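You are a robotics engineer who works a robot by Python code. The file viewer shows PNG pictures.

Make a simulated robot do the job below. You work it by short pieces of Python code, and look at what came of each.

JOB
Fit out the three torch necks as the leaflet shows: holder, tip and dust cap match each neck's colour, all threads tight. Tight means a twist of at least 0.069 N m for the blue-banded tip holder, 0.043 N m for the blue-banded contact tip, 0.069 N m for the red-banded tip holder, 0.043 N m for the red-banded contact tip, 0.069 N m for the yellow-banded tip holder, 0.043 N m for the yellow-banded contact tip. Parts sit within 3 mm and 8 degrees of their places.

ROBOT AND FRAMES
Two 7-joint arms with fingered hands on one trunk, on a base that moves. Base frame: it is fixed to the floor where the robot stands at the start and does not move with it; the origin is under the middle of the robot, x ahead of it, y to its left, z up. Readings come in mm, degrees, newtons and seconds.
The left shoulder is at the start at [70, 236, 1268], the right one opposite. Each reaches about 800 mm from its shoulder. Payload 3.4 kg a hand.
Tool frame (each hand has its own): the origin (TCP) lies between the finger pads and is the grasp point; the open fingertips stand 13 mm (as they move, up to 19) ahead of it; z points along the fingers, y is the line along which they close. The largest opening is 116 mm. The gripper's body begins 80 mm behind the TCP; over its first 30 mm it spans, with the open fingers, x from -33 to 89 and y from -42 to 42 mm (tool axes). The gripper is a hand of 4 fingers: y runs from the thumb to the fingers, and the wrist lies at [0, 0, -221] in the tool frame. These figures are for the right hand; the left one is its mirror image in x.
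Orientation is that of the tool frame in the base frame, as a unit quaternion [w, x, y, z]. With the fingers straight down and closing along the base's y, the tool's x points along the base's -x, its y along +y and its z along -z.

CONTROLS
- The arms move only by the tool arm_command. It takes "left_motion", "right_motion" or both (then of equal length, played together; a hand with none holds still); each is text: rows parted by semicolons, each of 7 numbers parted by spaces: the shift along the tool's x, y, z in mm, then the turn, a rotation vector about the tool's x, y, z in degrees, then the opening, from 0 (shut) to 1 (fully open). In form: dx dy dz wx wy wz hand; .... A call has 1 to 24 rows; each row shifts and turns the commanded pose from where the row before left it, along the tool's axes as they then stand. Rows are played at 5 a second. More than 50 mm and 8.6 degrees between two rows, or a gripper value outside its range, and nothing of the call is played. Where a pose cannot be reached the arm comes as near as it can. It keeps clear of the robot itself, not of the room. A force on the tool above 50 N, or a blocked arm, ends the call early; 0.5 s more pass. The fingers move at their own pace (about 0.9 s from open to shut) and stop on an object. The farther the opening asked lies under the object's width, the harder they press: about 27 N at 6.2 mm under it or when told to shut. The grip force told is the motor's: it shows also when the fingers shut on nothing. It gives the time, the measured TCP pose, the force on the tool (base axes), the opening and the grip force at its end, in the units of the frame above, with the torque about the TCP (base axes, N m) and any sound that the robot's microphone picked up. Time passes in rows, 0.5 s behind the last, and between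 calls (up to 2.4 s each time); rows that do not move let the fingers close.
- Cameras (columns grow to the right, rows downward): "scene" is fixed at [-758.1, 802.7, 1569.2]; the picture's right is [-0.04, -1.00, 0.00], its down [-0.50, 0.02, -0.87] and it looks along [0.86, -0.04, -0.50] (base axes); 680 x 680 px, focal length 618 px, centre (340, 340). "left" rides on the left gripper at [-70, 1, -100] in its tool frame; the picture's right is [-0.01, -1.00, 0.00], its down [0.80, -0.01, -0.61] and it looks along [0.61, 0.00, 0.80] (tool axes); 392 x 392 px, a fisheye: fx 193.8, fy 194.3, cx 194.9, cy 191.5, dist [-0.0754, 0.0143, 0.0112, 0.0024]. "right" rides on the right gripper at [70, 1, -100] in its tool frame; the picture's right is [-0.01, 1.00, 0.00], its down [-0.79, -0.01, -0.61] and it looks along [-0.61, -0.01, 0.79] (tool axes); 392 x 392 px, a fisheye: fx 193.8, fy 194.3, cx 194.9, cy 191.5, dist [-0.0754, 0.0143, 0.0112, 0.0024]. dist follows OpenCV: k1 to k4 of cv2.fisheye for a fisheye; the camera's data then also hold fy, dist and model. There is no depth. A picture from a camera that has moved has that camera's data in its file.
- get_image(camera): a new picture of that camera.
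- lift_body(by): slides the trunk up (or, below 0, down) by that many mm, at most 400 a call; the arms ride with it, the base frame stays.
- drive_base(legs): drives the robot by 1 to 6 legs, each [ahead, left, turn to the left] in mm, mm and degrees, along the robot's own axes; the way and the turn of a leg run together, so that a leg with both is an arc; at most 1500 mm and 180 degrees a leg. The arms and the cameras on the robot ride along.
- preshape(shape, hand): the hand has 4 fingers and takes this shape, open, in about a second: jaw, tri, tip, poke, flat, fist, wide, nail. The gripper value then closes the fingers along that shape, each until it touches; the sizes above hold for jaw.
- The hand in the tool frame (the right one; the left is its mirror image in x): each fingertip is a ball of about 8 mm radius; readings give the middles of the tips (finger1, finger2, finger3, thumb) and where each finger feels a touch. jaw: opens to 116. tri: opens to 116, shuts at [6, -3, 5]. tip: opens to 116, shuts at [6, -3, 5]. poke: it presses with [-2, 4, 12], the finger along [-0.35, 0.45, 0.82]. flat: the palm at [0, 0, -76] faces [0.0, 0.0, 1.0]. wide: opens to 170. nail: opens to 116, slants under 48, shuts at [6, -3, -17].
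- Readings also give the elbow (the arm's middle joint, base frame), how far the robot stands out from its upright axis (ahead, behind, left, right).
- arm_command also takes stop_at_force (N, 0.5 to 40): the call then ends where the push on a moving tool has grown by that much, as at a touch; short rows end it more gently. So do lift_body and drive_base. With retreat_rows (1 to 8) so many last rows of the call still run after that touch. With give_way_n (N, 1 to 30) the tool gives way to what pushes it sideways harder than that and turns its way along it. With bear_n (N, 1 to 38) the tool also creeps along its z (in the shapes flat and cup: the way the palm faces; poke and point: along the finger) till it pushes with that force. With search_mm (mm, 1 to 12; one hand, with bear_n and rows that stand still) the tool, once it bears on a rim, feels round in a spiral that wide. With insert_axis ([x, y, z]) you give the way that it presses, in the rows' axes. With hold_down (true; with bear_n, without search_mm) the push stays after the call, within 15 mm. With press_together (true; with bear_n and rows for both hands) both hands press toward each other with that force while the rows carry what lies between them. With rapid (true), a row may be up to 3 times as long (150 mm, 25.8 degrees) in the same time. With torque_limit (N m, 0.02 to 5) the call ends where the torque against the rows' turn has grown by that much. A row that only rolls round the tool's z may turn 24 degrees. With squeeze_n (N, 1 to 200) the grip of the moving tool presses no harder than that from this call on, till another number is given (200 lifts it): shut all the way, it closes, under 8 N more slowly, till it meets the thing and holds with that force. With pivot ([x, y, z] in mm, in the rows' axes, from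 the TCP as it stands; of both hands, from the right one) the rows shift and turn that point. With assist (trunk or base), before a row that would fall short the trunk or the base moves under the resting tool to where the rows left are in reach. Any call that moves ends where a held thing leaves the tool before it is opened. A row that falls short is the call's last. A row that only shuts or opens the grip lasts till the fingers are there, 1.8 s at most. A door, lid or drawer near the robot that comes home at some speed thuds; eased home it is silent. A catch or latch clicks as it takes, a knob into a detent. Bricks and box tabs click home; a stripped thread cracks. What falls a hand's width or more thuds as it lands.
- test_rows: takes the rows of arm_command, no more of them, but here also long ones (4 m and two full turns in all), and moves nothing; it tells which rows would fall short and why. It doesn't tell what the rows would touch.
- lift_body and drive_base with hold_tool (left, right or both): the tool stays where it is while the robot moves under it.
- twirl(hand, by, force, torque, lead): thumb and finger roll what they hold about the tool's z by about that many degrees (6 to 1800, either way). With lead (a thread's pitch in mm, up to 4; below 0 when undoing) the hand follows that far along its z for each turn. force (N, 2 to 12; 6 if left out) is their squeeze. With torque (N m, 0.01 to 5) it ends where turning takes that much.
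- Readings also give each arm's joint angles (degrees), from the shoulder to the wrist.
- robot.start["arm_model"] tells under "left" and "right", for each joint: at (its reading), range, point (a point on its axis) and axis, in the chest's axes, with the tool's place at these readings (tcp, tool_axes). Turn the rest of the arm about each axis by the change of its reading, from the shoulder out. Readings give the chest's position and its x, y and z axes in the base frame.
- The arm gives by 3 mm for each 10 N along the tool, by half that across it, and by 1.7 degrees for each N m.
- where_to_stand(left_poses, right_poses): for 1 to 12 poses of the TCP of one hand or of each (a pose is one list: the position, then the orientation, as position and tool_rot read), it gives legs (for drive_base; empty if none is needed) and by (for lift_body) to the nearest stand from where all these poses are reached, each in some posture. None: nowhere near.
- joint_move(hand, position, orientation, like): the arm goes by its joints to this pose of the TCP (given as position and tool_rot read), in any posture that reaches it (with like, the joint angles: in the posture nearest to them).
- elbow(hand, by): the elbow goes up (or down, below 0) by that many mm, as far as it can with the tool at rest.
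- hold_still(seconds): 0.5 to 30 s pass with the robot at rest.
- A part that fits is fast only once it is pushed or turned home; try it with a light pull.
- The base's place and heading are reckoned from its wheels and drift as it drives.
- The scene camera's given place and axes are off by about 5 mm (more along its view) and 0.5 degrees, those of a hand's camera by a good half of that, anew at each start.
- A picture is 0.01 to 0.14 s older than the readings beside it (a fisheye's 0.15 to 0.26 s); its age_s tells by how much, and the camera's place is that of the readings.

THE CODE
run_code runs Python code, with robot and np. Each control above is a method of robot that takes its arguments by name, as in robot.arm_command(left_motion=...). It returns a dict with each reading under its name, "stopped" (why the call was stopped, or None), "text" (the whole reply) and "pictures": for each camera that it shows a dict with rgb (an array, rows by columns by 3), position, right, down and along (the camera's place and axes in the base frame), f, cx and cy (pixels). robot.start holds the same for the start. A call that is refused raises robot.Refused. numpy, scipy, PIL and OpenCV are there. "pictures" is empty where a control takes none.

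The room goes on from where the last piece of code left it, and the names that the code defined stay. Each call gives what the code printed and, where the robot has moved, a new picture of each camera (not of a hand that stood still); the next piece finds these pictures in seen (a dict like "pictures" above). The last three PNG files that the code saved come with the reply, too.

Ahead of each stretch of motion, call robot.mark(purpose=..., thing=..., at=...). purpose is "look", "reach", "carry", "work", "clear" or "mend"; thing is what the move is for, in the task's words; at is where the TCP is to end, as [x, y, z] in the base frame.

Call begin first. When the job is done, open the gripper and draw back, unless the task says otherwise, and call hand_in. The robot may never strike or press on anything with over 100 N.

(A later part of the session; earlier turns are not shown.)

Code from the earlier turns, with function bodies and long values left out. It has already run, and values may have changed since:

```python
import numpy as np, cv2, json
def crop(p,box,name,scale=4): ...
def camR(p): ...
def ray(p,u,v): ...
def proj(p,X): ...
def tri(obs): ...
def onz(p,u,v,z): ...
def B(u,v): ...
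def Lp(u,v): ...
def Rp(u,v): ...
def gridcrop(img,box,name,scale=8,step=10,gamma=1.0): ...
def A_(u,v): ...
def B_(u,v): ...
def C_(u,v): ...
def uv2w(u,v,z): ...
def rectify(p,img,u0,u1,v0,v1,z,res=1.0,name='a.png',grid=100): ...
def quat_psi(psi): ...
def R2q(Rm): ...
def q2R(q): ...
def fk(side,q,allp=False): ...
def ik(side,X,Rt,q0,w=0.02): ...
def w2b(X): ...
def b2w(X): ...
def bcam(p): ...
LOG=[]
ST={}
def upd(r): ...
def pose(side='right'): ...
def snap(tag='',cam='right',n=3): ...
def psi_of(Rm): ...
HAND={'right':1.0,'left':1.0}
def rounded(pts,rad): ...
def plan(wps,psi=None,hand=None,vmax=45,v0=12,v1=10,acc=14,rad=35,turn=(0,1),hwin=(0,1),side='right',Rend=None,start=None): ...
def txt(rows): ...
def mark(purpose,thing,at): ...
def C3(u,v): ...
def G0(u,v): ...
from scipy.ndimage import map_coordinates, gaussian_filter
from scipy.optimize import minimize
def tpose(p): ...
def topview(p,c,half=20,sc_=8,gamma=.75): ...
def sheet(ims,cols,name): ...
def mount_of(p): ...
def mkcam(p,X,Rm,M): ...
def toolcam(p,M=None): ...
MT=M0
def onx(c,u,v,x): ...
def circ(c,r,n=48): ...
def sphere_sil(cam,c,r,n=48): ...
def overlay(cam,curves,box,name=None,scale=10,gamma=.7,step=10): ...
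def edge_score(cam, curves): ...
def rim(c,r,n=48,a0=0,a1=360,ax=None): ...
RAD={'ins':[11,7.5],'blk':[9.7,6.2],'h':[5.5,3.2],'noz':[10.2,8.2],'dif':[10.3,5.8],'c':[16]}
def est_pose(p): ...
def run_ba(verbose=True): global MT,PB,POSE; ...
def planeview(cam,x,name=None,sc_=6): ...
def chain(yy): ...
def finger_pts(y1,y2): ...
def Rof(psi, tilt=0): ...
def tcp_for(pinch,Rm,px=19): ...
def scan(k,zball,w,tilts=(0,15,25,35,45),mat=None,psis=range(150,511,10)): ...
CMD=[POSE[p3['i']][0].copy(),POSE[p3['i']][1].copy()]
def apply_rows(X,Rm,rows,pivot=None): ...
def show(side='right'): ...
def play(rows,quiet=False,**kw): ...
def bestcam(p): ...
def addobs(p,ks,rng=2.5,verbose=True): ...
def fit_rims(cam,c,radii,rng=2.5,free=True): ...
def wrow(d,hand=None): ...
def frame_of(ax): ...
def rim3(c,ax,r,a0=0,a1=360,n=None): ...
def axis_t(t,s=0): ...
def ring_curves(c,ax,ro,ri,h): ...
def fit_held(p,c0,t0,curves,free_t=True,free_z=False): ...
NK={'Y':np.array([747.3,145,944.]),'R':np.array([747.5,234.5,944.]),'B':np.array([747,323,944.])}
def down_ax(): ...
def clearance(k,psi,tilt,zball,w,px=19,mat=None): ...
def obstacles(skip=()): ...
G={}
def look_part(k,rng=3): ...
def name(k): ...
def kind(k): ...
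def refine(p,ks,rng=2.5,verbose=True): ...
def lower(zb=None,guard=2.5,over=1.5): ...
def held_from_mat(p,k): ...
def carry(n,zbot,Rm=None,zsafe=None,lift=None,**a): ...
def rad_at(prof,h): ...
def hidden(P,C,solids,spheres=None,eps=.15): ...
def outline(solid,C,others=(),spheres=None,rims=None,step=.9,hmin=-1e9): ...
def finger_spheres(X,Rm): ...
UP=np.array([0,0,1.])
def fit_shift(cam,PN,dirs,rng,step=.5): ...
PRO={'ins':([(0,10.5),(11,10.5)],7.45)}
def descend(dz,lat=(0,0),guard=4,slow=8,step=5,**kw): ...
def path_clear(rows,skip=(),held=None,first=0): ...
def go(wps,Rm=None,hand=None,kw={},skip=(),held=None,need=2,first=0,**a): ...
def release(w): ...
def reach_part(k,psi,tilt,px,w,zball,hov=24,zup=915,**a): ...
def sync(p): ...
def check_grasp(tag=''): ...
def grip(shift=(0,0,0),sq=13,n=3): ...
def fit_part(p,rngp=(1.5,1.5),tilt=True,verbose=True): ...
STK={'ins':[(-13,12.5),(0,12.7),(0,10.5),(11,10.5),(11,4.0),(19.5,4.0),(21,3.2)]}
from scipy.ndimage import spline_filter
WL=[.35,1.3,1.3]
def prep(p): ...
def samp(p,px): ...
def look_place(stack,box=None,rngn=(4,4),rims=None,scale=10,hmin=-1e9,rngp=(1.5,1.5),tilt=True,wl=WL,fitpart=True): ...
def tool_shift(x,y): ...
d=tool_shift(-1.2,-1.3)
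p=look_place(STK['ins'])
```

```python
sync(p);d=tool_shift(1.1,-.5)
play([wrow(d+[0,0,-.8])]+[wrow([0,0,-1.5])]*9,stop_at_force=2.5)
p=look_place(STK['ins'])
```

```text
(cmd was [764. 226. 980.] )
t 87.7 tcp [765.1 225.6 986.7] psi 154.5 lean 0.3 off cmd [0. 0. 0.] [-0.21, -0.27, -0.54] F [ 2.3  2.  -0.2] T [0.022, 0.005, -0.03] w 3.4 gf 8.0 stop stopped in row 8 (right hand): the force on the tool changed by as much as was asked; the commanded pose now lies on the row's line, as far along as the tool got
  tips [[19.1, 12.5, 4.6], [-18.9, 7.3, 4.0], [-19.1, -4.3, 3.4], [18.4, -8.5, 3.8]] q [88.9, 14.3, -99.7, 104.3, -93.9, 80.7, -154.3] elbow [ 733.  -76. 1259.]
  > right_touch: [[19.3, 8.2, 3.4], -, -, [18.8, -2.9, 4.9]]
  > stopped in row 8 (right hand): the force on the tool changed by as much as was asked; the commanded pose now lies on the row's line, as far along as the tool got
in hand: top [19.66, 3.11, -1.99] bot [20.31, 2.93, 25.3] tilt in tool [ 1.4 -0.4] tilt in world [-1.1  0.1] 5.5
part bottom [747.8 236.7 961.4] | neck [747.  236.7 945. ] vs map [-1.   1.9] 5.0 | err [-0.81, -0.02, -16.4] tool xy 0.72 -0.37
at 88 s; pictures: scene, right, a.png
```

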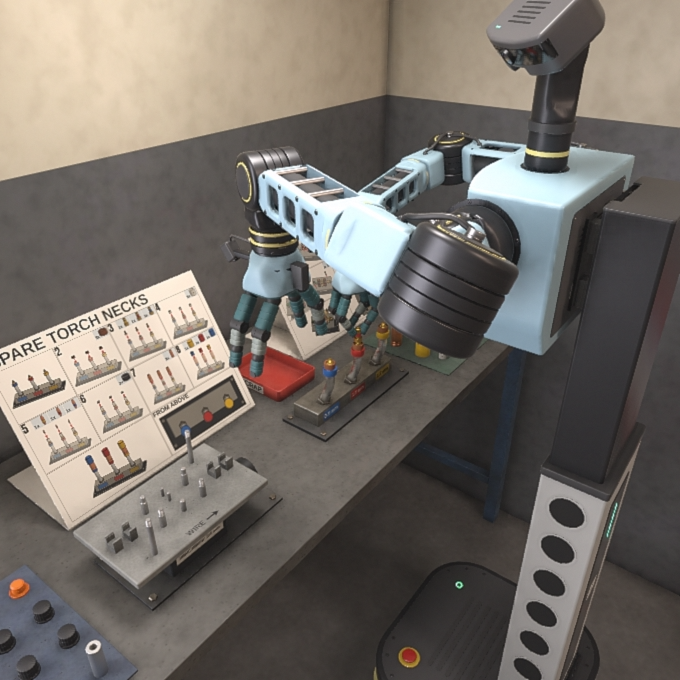

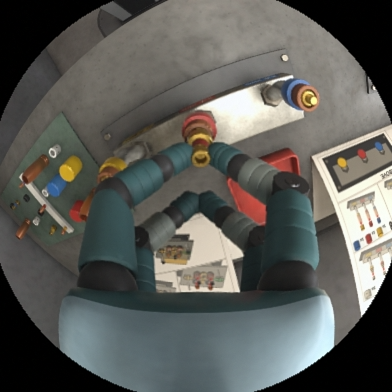

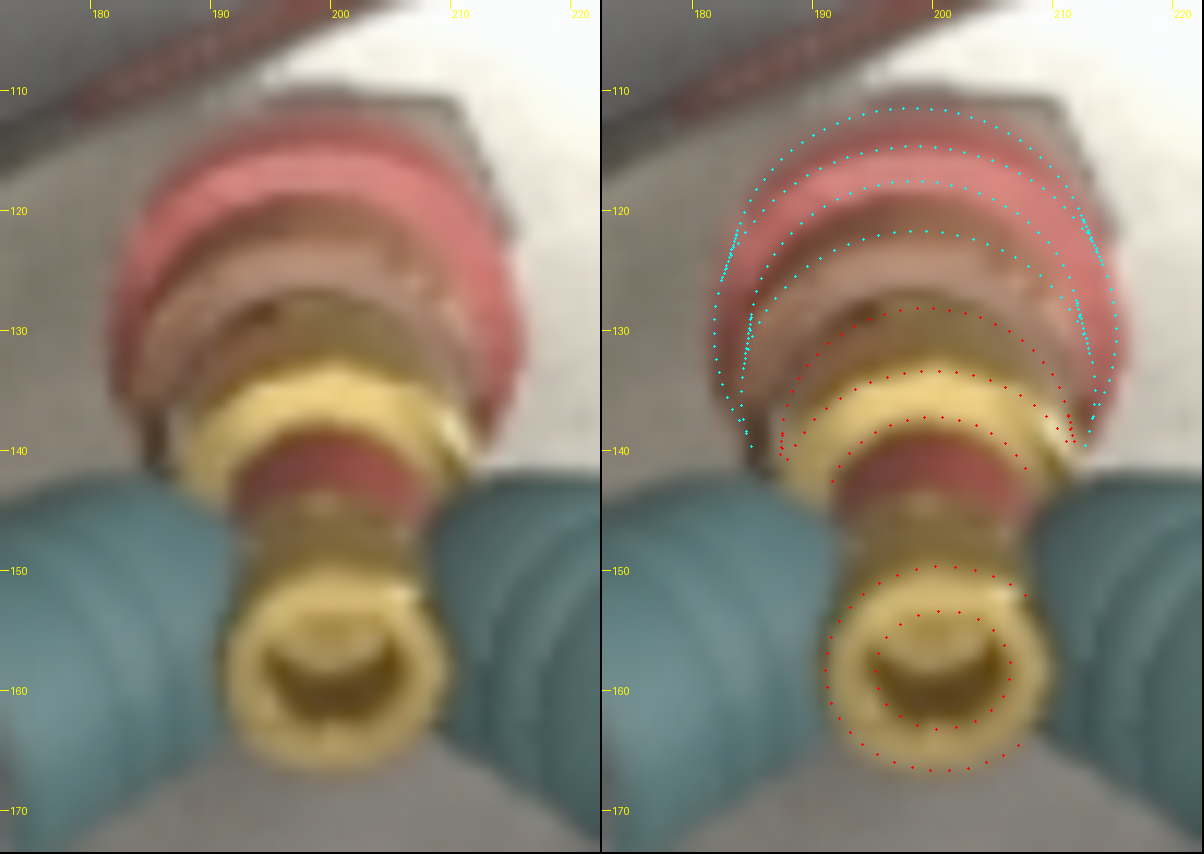

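```python
def axis_torque(piv,F=None,T=None):
    X,Rm=pose();F=w2b(ST['right_force']) if F is None else F;T=w2b(ST['right_ft_torque']) if T is None else T
    return (T-np.cross(Rm@np.array(piv)/1000,F))[2]   # about the vertical through the pivot; + resists clockwise turning
def turn(deg,piv,step=15,shift=(0,0,0),hold=0,**kw):
    n=int(np.ceil(abs(deg)/step));rows=([wrow(shift)] if np.linalg.norm(shift)>0 else [])+[np.r_[0,0,0,0,0,deg/n,HAND['right']]]*n+[wrow([0,0,0])]*hold
    r=play(rows,pivot=[float(x) for x in piv],**kw);X,Rm=pose()
    print('  axis at',X+Rm@piv,'part bottom z %.1f'%(X+Rm@G['bot'])[2],'torque about axis %.3f'%axis_torque(piv),'F tool',Rm.T@w2b(ST['right_force']));return r
sync(p);PIV=np.array([19.8,2.3,15])
mark('work',name('hR'),CMD[0])
turn(120,PIV,shift=tool_shift(0,.8),bear_n=3,squeeze_n=10)
p=look_place(STK['ins'])
```

```text
Traceback (most recent call last):
  File "code60", line 11, in <module>
    turn(120,PIV,shift=tool_shift(0,.8),bear_n=3,squeeze_n=10)
    ~~~~^^^^^^^^^^^^^^^^^^^^^^^^^^^^^^^^^^^^^^^^^^^^^^^^^^^^^^
  File "code60", line 7, in turn
    r=play(rows,pivot=[float(x) for x in piv],**kw);X,Rm=pose()
  File "code20", line 18, in play
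    r=upd(robot.arm_command(right_motion=txt(rows),**kw));HAND['right']=float(rows[-1][6])
          ~~~~~~~~~~~~~~~~~^^^^^^^^^^^^^^^^^^^^^^^^^^^^^
Refused: row 2 steps farther than a row can; nothing moved
at 88 s; pictures: scene
```

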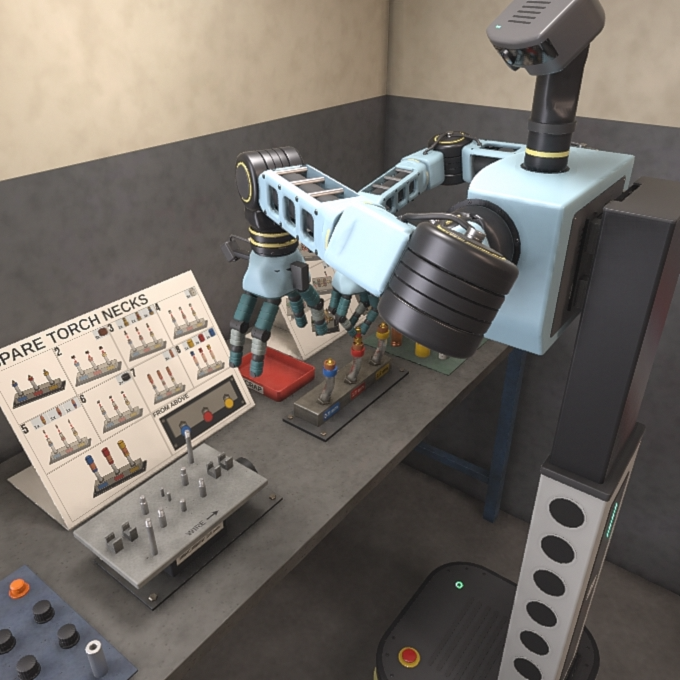

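```python
turn(110,PIV,step=8.5,shift=tool_shift(0,.8),bear_n=3,squeeze_n=10)
p=look_place(STK['ins'])
```

```text
(cmd was [732.6 224.2 986.8] )
t 91.1 tcp [732.4 222.4 984.9] psi 44.5 lean 0.2 off cmd [0. 0. 0.] [-0.11, 0.12, -0.47] F [-0.3 -3.2  2.3] T [0.035, -0.074, -0.05] w 3.0 gf 10.3 stop None
  tips [[19.1, 12.5, 4.6], [-18.9, 7.3, 4.0], [-19.1, -4.3, 3.4], [19.0, -7.9, 4.0]] q [85.2, 15.3, -97.2, 110.6, -97.4, 83.8, -38.8] elbow [ 732.  -81. 1241.]
  > right_touch: [[19.3, 7.5, 4.1], -, -, [20.0, -3.4, 3.8]]
  axis at [748.1 234.7 969.8] part bottom z 959.5 torque about axis -0.003 F tool [-2.5  2.1 -2.3]
in hand: top [20.67, 2.37, -1.99] bot [21.66, 1.94, 25.29] tilt in tool [ 2.1 -0.9] tilt in world [0.8 2. ] 5.3
part bottom [748.5 237.6 959.9] | neck [749.7 238.3 945. ] vs map [1.7 3.5] 4.9 | err [1.25, 0.69, -14.93] tool xy 1.37 0.38
at 91 s; pictures: scene, right, a.png
```

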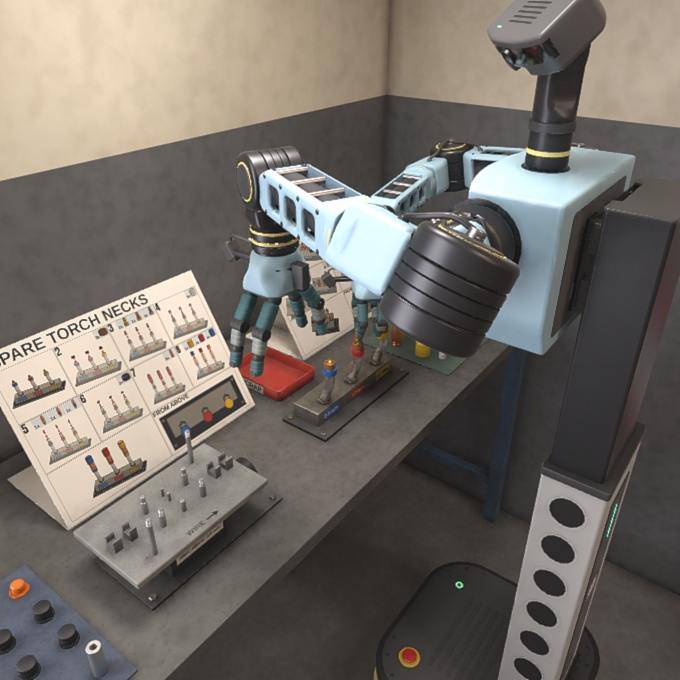

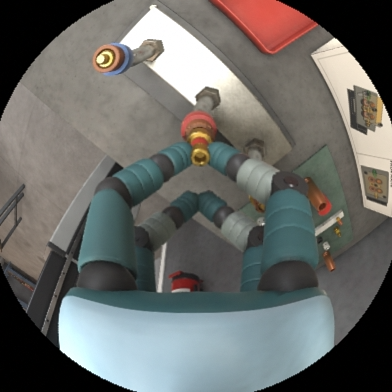

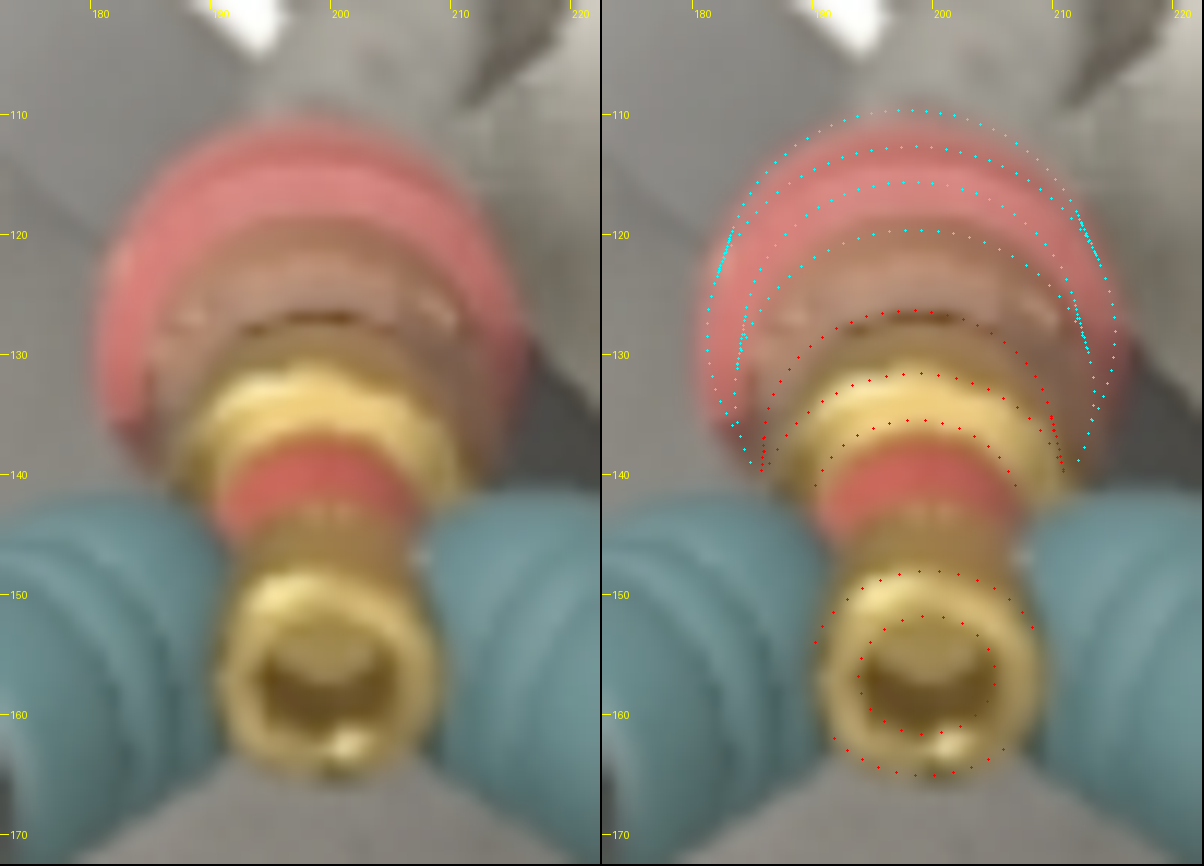

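```python
STK['ins']=[(-12,12.6),(0,13.1),(0,10.4),(11,10.4),(11,4.0),(19.5,4.0),(21,3.2)]
PIV=np.array([20.0,2.2,15])
turn(195,PIV,step=8.5,shift=tool_shift(.8,.3),bear_n=3,torque_limit=0.09)
p=look_place(STK['ins'])
```

```text
(cmd was [767.3 243.5 984.9] )
t 96.5 tcp [767.7 244.7 984. ] psi 209.5 lean -0.3 off cmd [0. 0. 0.] [0.0, 0.0, 0.0] F [0.2 2.  4.3] T [-0.024, 0.045, -0.03] w 2.9 gf 9.5 stop None
  tips [[18.6, 11.6, 4.0], [-18.9, 7.3, 4.0], [-19.1, -4.3, 3.4], [18.8, -8.7, 4.5]] q [74.9, 10.9, -87.2, 99.6, -104.5, 92.4, 148.2] elbow [ 726.  -58. 1200.]
  > right_touch: [[20.1, 6.9, 4.2], -, -, [20.2, -3.9, 3.2]]
  axis at [749.1 236.7 969.1] part bottom z 958.8 torque about axis 0.005 F tool [-1.1  1.6 -4.3]
in hand: top [20.28, 2.02, -1.99] bot [21.25, 1.61, 25.29] tilt in tool [ 2.  -0.9] tilt in world [-1.6 -1.9] 4.5
part bottom [748.6 235.7 960.1] | neck [747.7 235.4 945. ] vs map [-0.3  0.6] 4.4 | err [-0.86, -0.27, -15.13] tool xy 0.88 0.19
at 97 s; pictures: scene, right, a.png
```

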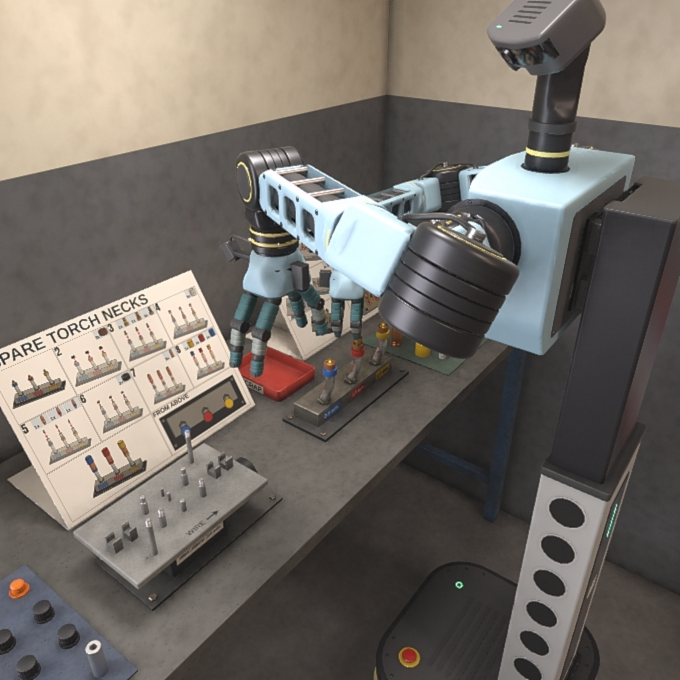

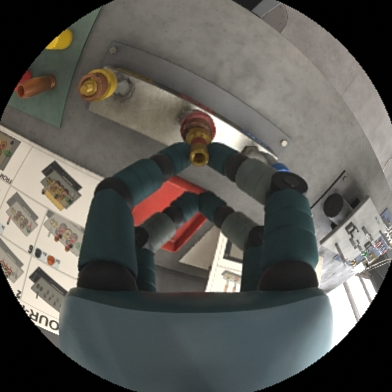

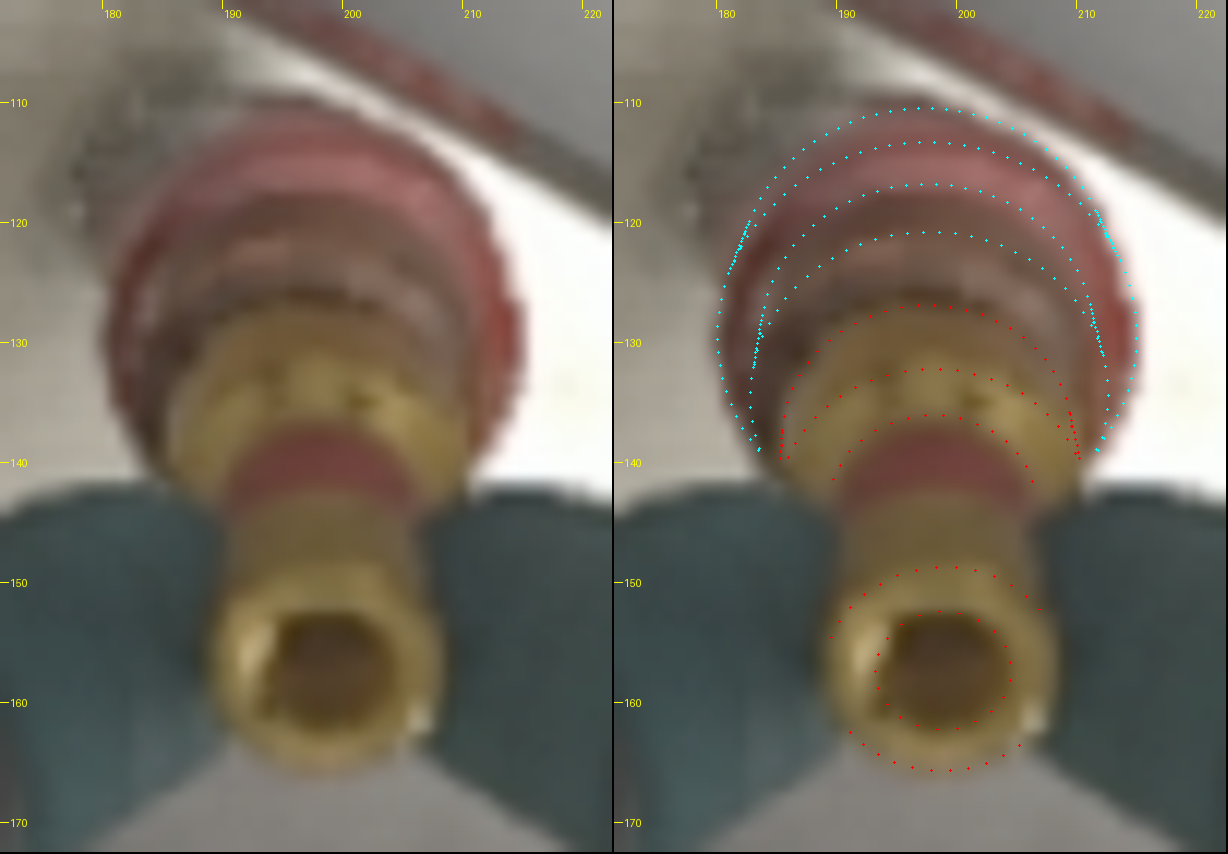

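```python
play([wrow([0,0,1.2]),wrow([0,0,1.2]),wrow([0,0,.6])]+[wrow([0,0,0])]*3)
p=look_place(STK['ins'])
```

```text
t 98.4 tcp [767.1 244.8 986.5] psi 209.7 lean 0.1 off cmd [-0.6  0.1 -0.5] [0.16, -0.38, 0.16] F [ 0.2  0.1 -3. ] T [0.059, -0.055, -0.01] w 2.7 gf 9.9 stop None
  tips [[18.6, 11.6, 4.0], [-18.9, 7.3, 4.0], [-19.1, -4.3, 3.4], [18.8, -8.7, 4.5]] q [75.1, 10.9, -87.1, 99.9, -104.6, 92.4, 148.3] elbow [ 725.  -58. 1201.]
  > right_mean force: [-0.07, 0.08, -2.29]
  > right_touch: [[20.3, 6.1, 3.5], -, -, [20.4, -3.6, 3.6]]
in hand: top [21.51, 1.97, -1.99] bot [21.54, 1.38, 25.3] tilt in tool [ 0.1 -1.3] tilt in world [ 0.7 -1.1] 4.4
part bottom [748.8 236.  961.7] | neck [748.4 235.8 945. ] vs map [0.4 1. ] 4.4 | err [-0.47, -0.12, -16.69] tool xy 0.47 0.13
at 98 s; pictures: scene, a.png
```

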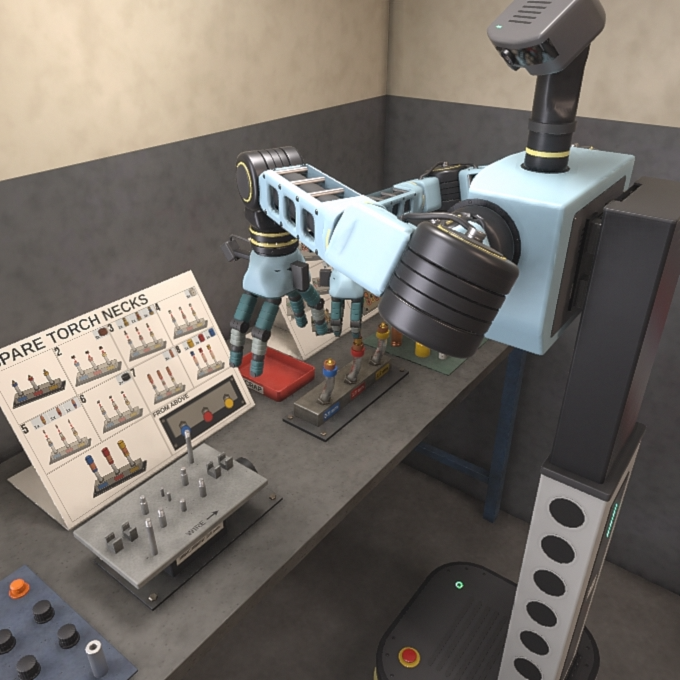

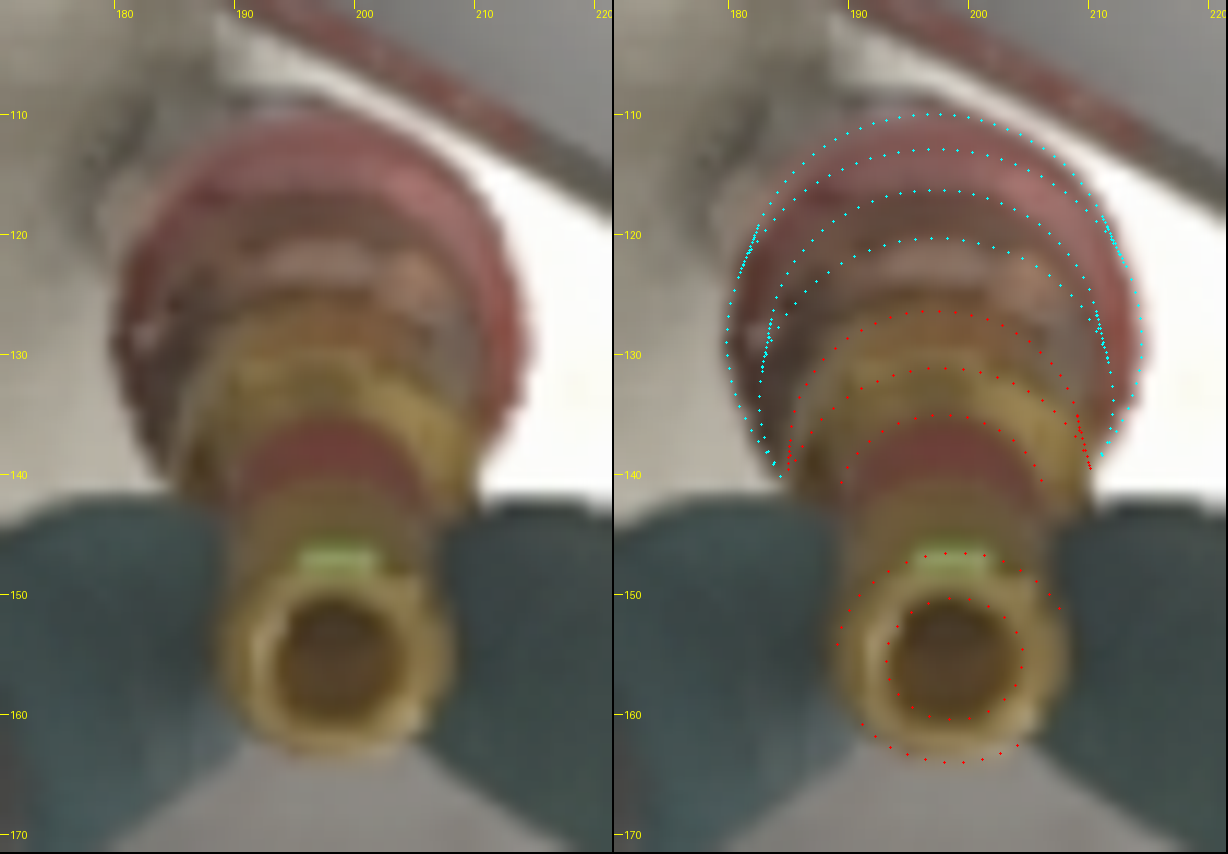

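```python
def rewind(piv,w=23,q7=-155,dz=0):
    deg=q7-ST['right_joint angles'][6]
    play([wrow([0,0,0],w/116)],quiet=True)
    n=int(np.ceil(abs(deg)/19))+1;wt=np.ones(n);wt[[0,-1]]=.5;wt/=wt.sum()
    play([np.r_[0,0,-dz*a,0,0,deg*a,w/116] for a in wt],pivot=[float(x) for x in piv],rapid=True)
def look_fitted(stack,top_h,radii,scale=9):
    # the part stands on the neck between the open fingers
    n=G['n'];p=snap('on neck '+G['k']);X,Rm=est_pose(p);cam=mkcam(p,X,Rm,MT);prep(p);cam['fimg']=p['fimg'];cam['fver']=2
    zt=NK[n][2]+top_h;c0=X+Rm@[20,1.5,0];c0[2]=zt
    c,rr,s=fit_rims(cam,c0,radii,rng=3.5);cam['wl']=WL;C=cam['position'];sp=finger_spheres(X,Rm)
    nk=(np.array([c[0],c[1],NK[n][2]]),UP,stack,radii[-1] if len(radii)>1 else 0);ex_=Rm[:,0];ey_=Rm[:,1]
    QN=outline(nk,C,(),sp,rims=[0,1]);keep=QN[0][:,2]<NK[n][2]+.1;QN=(QN[0][keep],QN[1][keep]);d2,s2=fit_shift(cam,QN,[ex_,ey_],(2,1.5))
    ct=Rm.T@(c-X);tana=(MT[0][0]-ct[0])/(ct[2]-MT[0][2])
    print('top in tool',ct.round(2).tolist(),rr.round(2).tolist(),'%.1f'%s,'collar shift',(Rm.T@d2).round(2).tolist(),'-> top height over collar %.1f'%(top_h+(d2@ex_)/tana))
    G['ct']=ct;G['p']=p;A=outline(nk,C,(),sp)[0]
    a=proj(cam,A);lo=a.min(0).astype(int)-10;hi=a.max(0).astype(int)+10;box=(lo[0],lo[1],hi[0],hi[1])
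    sheet([overlay(cam,[],box,None,scale,.7),overlay(cam,[A,QN[0]+d2],box,None,scale,.7)],2,'a.png');return p
def stack_h(hb): return [(-12,12.6),(0,13.1),(0,10.4),(11,10.4),(11,4),(hb,4),(hb,8.2),(hb+9.7,8.2),(hb+9.7,5.55),(hb+27.3,5.45)]
rewind([20.3,1.5,15],dz=-1.5)
p=look_fitted(stack_h(15),42.3,RAD['h'])
```

```text
t 103.4 tcp [766.5 225.4 984.4] psi 153.0 lean 0.0 off cmd [-0.2  0.  -1.2] [-0.16, -0.14, 0.22] F [-1.2 -0.3 -0.2] T [-0.008, -0.006, 0.0] w 24.2 gf 0.0 stop None
  tips [[18.5, 19.1, 3.8], [-19.3, 19.4, 4.9], [-19.4, -19.7, 5.2], [19.7, -20.5, 3.2]] q [87.8, 14.3, -99.1, 103.5, -94.4, 81.3, -153.6] elbow [ 733.  -72. 1256.]
top in tool [21.06, 2.15, -1.97] [5.23, 3.28] 5.8 collar shift [1.87, -0.28, -0.0] -> top height over collar 46.0
at 103 s; pictures: scene, right, a.png
```

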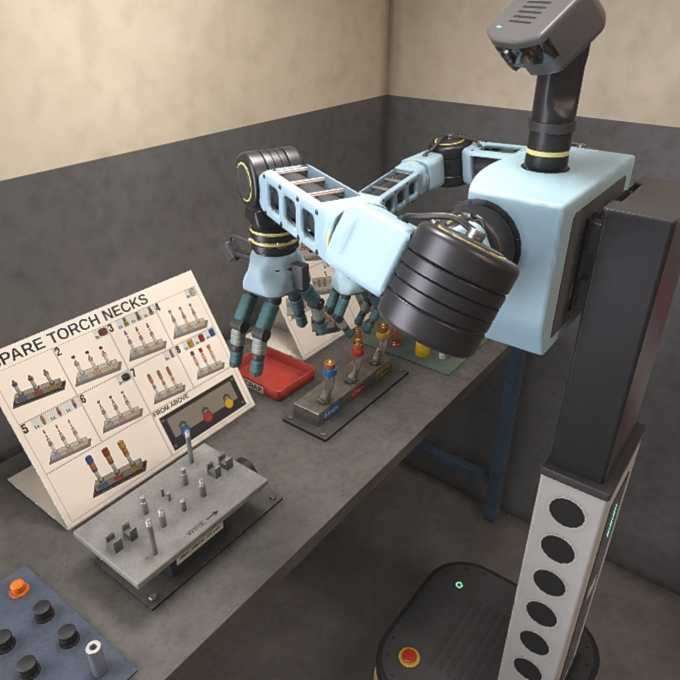

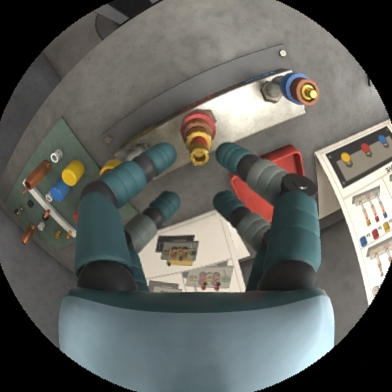

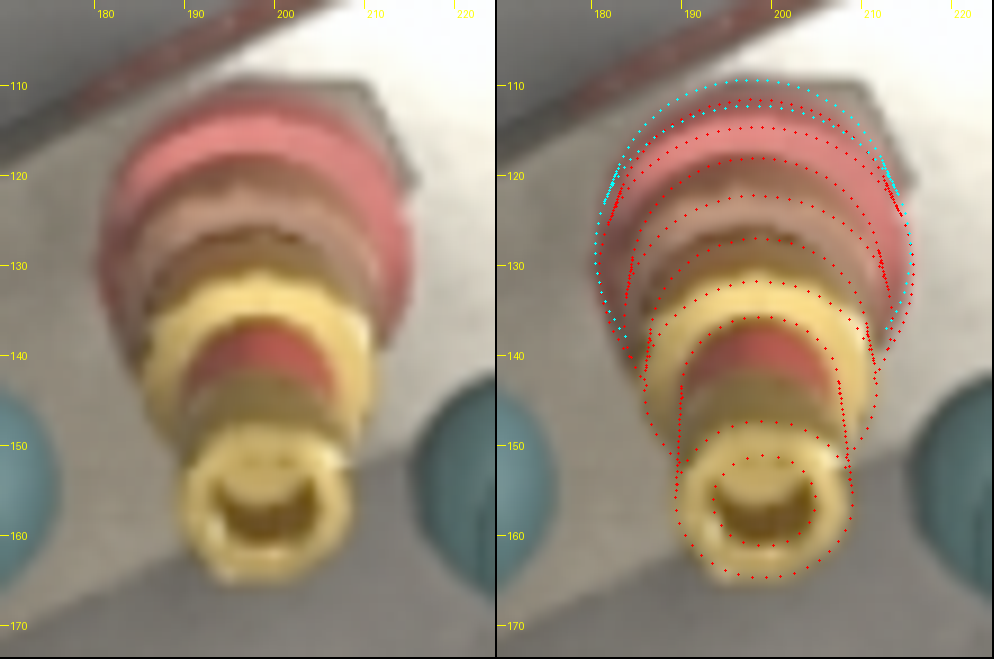

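```python
def stroke(piv,shift=(0,0),sq=10,lim=0.09,dz=-.9,qend=160,nrows=24):
    s=tool_shift(*shift)
    play(([wrow(s)] if np.linalg.norm(s)>.3 else [])+[wrow([0,0,0],0)]*3,squeeze_n=sq,quiet=True);print('gripped: gf',ST['right_gripper_force'],'touch',ST.get('right_touch'),'F tool',pose()[1].T@w2b(ST['right_mean force']))
    deg=qend-ST['right_joint angles'][6];n=min(nrows,int(np.ceil(deg/8.5)))
    rows=[np.r_[0,0,-dz/n,0,0,deg/n,0]]*n
    r=play(rows,pivot=[float(x) for x in piv],torque_limit=lim,**({'rapid':True} if deg/n>8.55 else {}));X,Rm=pose()
    print('  axis at',X+Rm@piv,'torque about axis %.3f'%axis_torque(piv),'F tool',Rm.T@w2b(ST['right_force']));return r
PIV=np.array([19.5,2.1,15])
r=stroke(PIV,(1.5,0))
G['top']=np.array([19.5,2.1,-2]);G['dn']=np.array([0,0,1.])
p=look_place(STK['ins'])
```

```text
gripped: gf 10.4 touch [[20.0, 6.6, 3.8], None, None, [18.7, -3.5, 3.3]] F tool [-0.4  0.  -0. ]
t 110.8 tcp [766.9 241.2 984.7] psi 199.5 lean -0.1 off cmd [-1.1 -0.2  0.1] [0.07, -0.24, -0.07] F [1.6 2.  0.3] T [0.009, -0.058, 0.02] w 5.1 gf 9.7 stop None
  tips [[18.8, 11.6, 4.1], [-19.3, 6.9, 4.1], [-18.9, -4.4, 3.6], [19.4, -8.5, 4.4]] q [74.1, 11.7, -86.3, 100.5, -105.3, 93.1, 158.0] elbow [ 727.  -64. 1197.]
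  > right_touch: [[19.3, 6.5, 4.8], -, -, [20.5, -3.9, 4.9]]
  axis at [747.8 236.6 969.7] torque about axis 0.050 F tool [-2.2  1.3 -0.3]
in hand: top [20.16, 1.78, -2.0] bot [20.5, 1.16, 25.29] tilt in tool [ 0.7 -1.3] tilt in world [-0.3 -1.5] 5.0
part bottom [747.7 235.8 959.9] | neck [746.9 235.6 945. ] vs map [-1.1  0.8] 4.6 | err [-0.84, -0.22, -14.93] tool xy 0.86 0.07
at 111 s; pictures: scene, right, a.png
```

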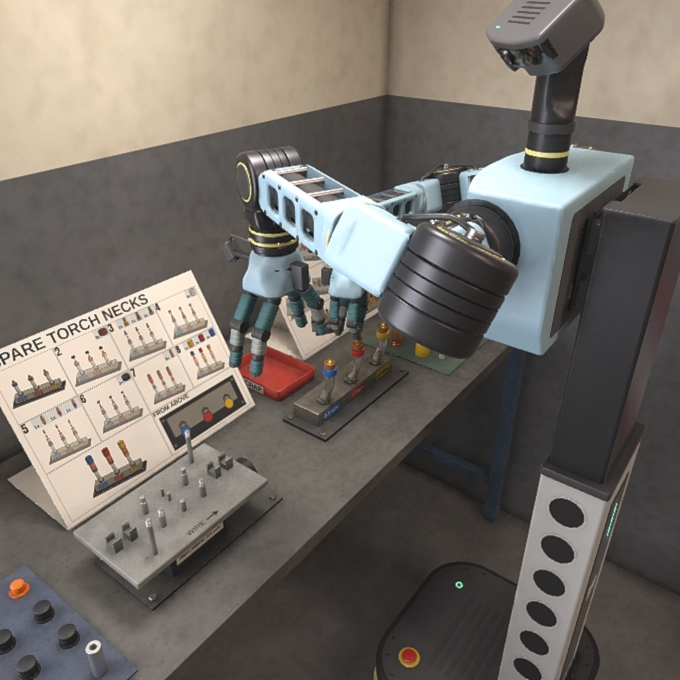

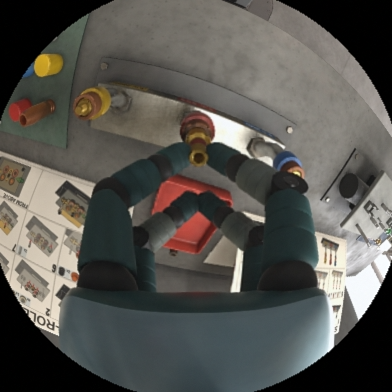

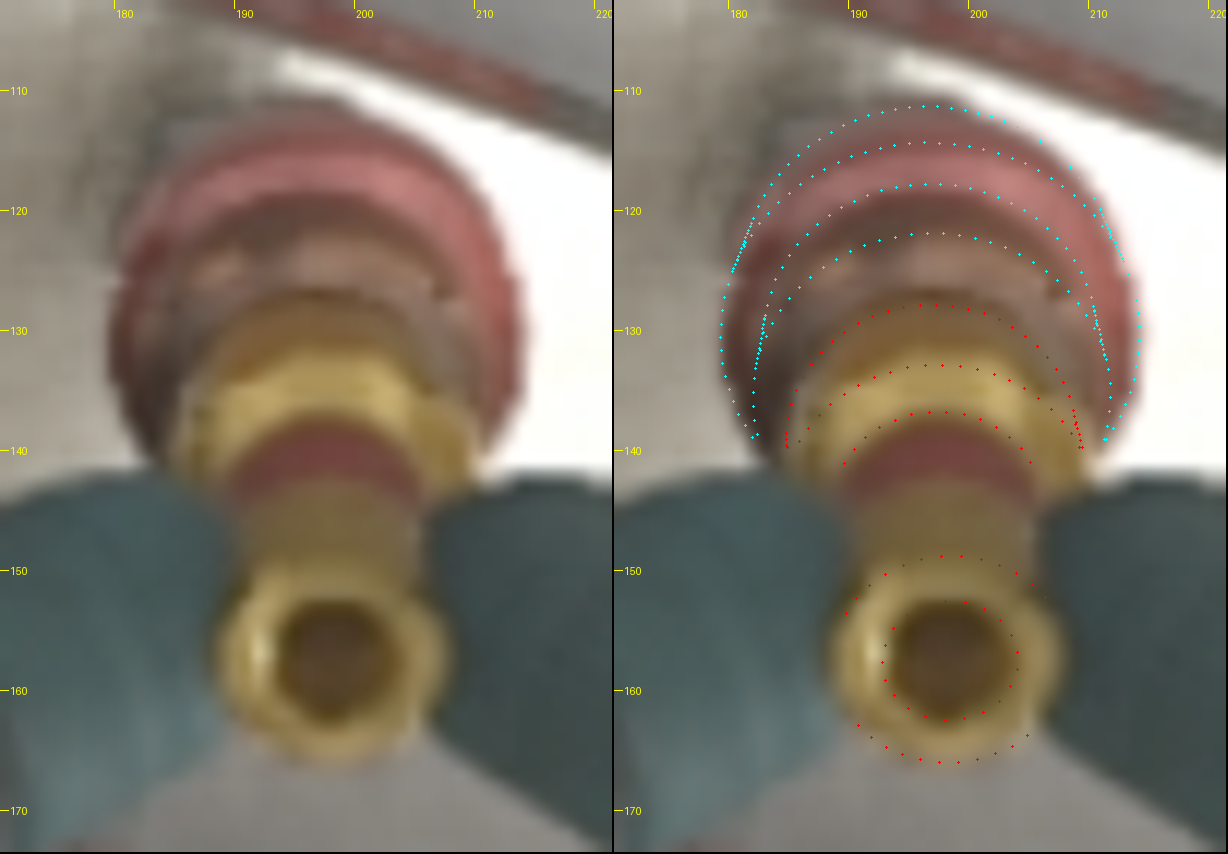

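```python
def meas(piv,n=6,sec=.5,verbose=True):
    out=[]
    for i in range(n):
        r=upd(robot.hold_still(seconds=sec))
        if i==0 and verbose=='full': print(r['text'])
        F=w2b(r.get('right_mean force',r['right_force']));out.append((axis_torque(piv,F,w2b(r['right_ft_torque'])),w2b(r['right_ft_torque'])[2],*(pose()[1].T@F)))
    out=np.array(out);print('axis torque',out[:,0].round(3).tolist(),'mean %.3f'%out[:,0].mean(),'Ftool',out[:,2:].mean(0).round(2).tolist(),'gf',ST['right_gripper_force']);return out[:,0].mean()
meas(PIV,4,verbose='full')
```

```text
t: 111.3
left_position: [-38.9, 859.6, 1156.0]
left_tool_rot: [0.0, -0.424, 0.906, -0.002]
left_force: [0.6, -0.5, 0.8]
left_mean force: [-0.26, 0.29, 0.06]
left_ft_torque: [0.02, -0.02, 0.0]
left_grip_width: 115.6
left_gripper_force: 0.1
left_shape: jaw
left_fingertips: [[-18.9, 65.3, 5.1], [19.1, 65.9, 5.9], [18.8, -66.3, 5.2], [-19.7, -66.2, 5.2]]
left_joint angles: [62.9, 124.7, -43.1, 141.7, -61.9, 92.3, -66.1]
left_elbow: [-296.6, 701.3, 1351.0]
right_position: [301.7, 745.2, 984.6]
right_tool_rot: [0.0, -0.574, 0.819, -0.001]
right_force: [0.1, 3.2, 0.6]
right_mean force: [0.14, 2.4, 0.01]
right_ft_torque: [0.08, -0.04, 0.0]
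right_grip_width: 5.1
right_gripper_force: 10.3
right_shape: tip
right_fingertips: [[18.8, 11.6, 4.1], [-19.3, 6.9, 4.1], [-18.9, -4.4, 3.6], [19.4, -8.5, 4.4]]
right_touch: [[18.7, 6.0, 3.5], -, -, [19.8, -4.4, 3.7]]
right_joint angles: [74.1, 11.7, -86.3, 100.5, -105.3, 93.1, 158.1]
right_elbow: [511.3, 520.2, 1197.2]
trunk travel left (down, up): [-778.0, 162.0]
robot x, y, heading: [92.3, 430.1, 50.4]
stands out: [424.0, 263.0, 548.0, 312.0]
chest position: [93.7, 435.6, 1269.8]
chest axes: [[0.6404, 0.768, -0.0023], [-0.768, 0.6404, -0.0018], [0.0001, 0.0029, 1.0]]
axis torque [0.018, -0.002, 0.008, -0.002] mean 0.005 Ftool [-2.61, 0.64, 0.04] gf 10.5
at 113 s; pictures: scene
```

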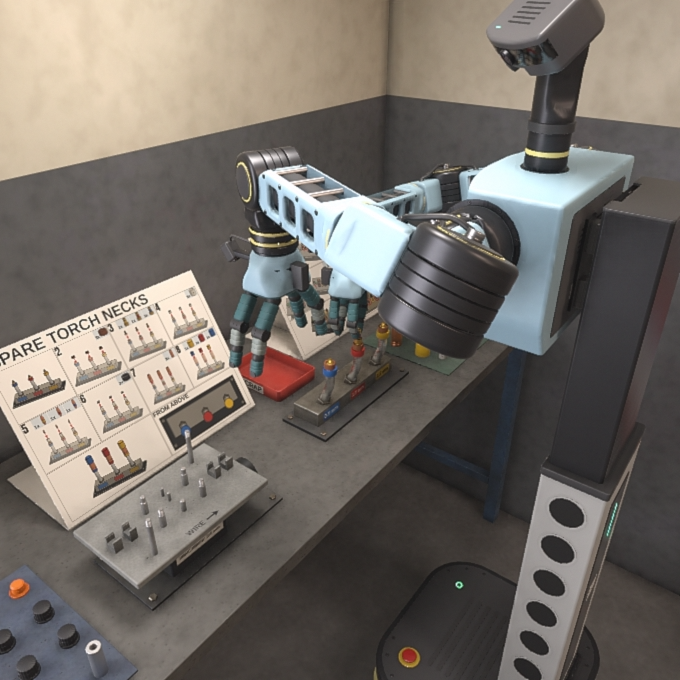

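```python
pA=[q for q in LOG if q['tag']=='on neck hR'][-1]
rewind(PIV,dz=-.3)
pB=look_fitted(stack_h(14),41.3,RAD['h'])
def regshift(pa,pb,box):
    def f(x):
        U,V=np.meshgrid(np.arange(box[0],box[2],.5),np.arange(box[1],box[3],.5));P=np.stack([U,V],-1)
        return ((samp(pa,P)-samp(pb,P+x))**2).mean()
    g=np.arange(-5,5.1,1);b=min(([i,j] for i in g for j in g),key=lambda x:f(np.array(x)));r=minimize(f,b,method='Nelder-Mead');return r.x.round(2).tolist(),round(r.fun,1)
print('collar',regshift(pA,pB,(180,111,215,124)),'top',regshift(pA,pB,(189,146,209,166)),'shoulder',regshift(pA,pB,(186,130,211,144)))
sheet([overlay(q,[],(172,102,224,172),None,11,.7) for q in(pA,pB)],2,'b.png')
```

```text
t 118.3 tcp [764.3 224.8 985.1] psi 153.0 lean -0.0 off cmd [-0.9 -1.2  0.7] [0.18, -0.27, 0.32] F [0.4 0.6 0.2] T [-0.005, -0.056, -0.01] w 22.1 gf 0.0 stop None
  tips [[18.7, 18.7, 5.6], [-19.8, 20.6, 4.4], [-19.4, -18.2, 4.9], [18.9, -20.2, 5.0]] q [87.8, 14.4, -98.9, 104.1, -94.5, 81.3, -153.4] elbow [ 733.  -75. 1255.]
top in tool [19.58, 2.72, -0.72] [5.1, 3.29] 5.9 collar shift [1.53, 0.18, 0.0] -> top height over collar 44.3
collar ([0.98, 2.27], np.float64(18.8)) top ([1.0, 1.24], np.float64(70.2)) shoulder ([1.22, 1.75], np.float64(45.0))
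at 118 s; pictures: scene, right, a.png, b.png
```

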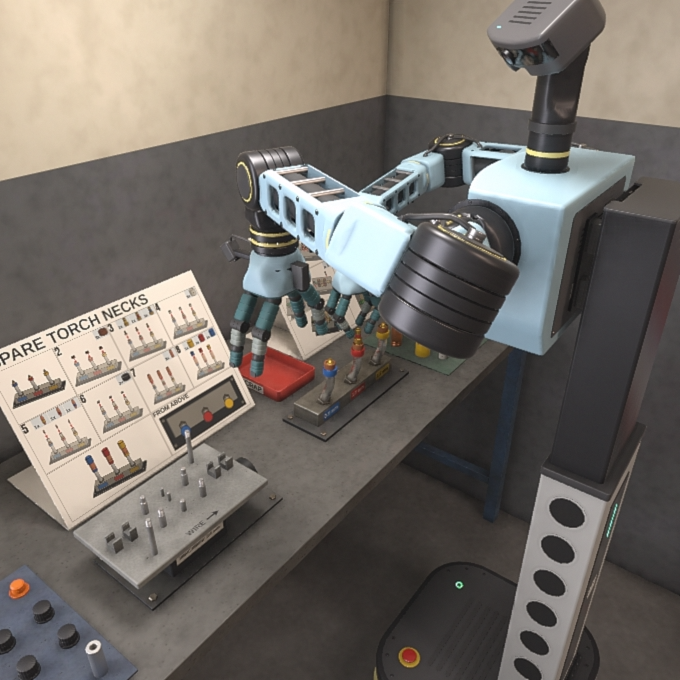

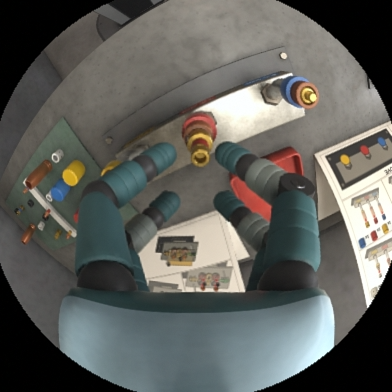

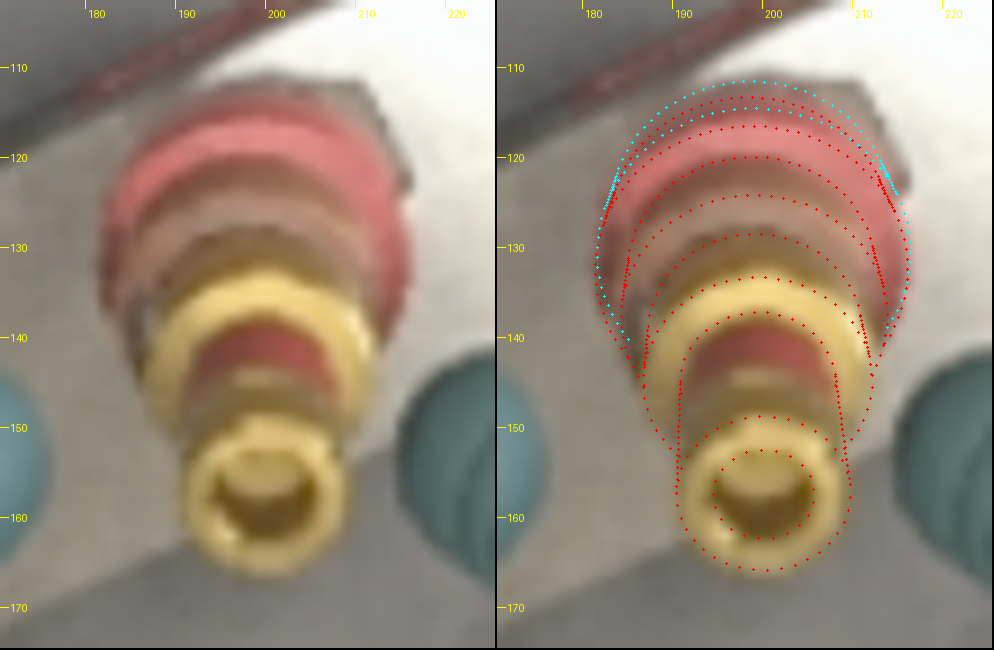

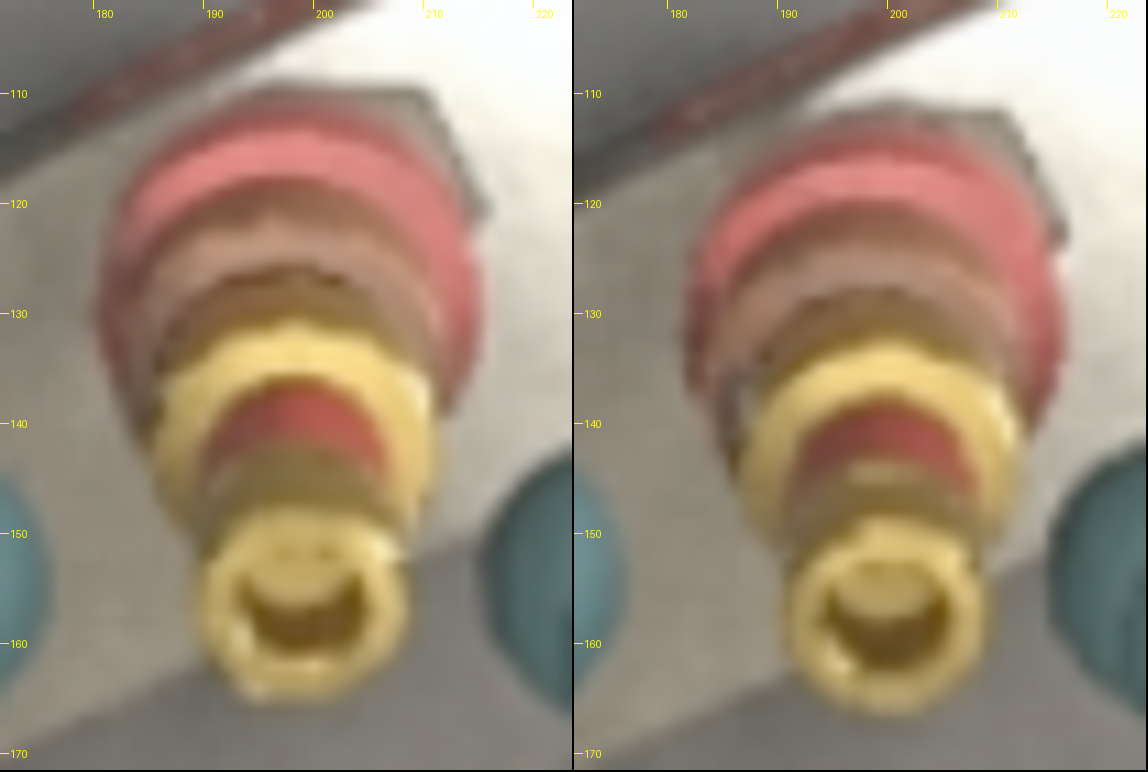

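```python
PIV=np.array([19.6,2.3,15])
r=stroke(PIV,(0,0),dz=-1.3,sq=12)
```

```text
gripped: gf 12.3 touch [[18.3, 7.7, 4.0], None, None, [18.6, -2.7, 4.2]] F tool [-0.1 -0.2 -0.1]
t 125.7 tcp [767.  240.3 983.4] psi 199.7 lean 0.0 off cmd [-1.2 -1.1  0.4] [0.04, -0.35, 0.29] F [ 3.4 -4.3  1.4] T [-0.064, -0.001, 0.07] w 1.6 gf 11.7 stop None
  tips [[18.9, 13.2, 3.8], [-19.1, 5.7, 4.6], [-19.2, -4.0, 3.8], [17.9, -8.2, 4.0]] q [73.5, 11.4, -86.1, 100.2, -106.1, 93.5, 157.6] elbow [ 725.  -63. 1197.]
  > right_touch: [[18.8, 7.5, 4.2], -, -, [19.6, -2.3, 3.9]]
  axis at [747.8 235.9 968.4] torque about axis -0.028 F tool [-1.8 -5.2 -1.4]
at 126 s; pictures: scene, right
```

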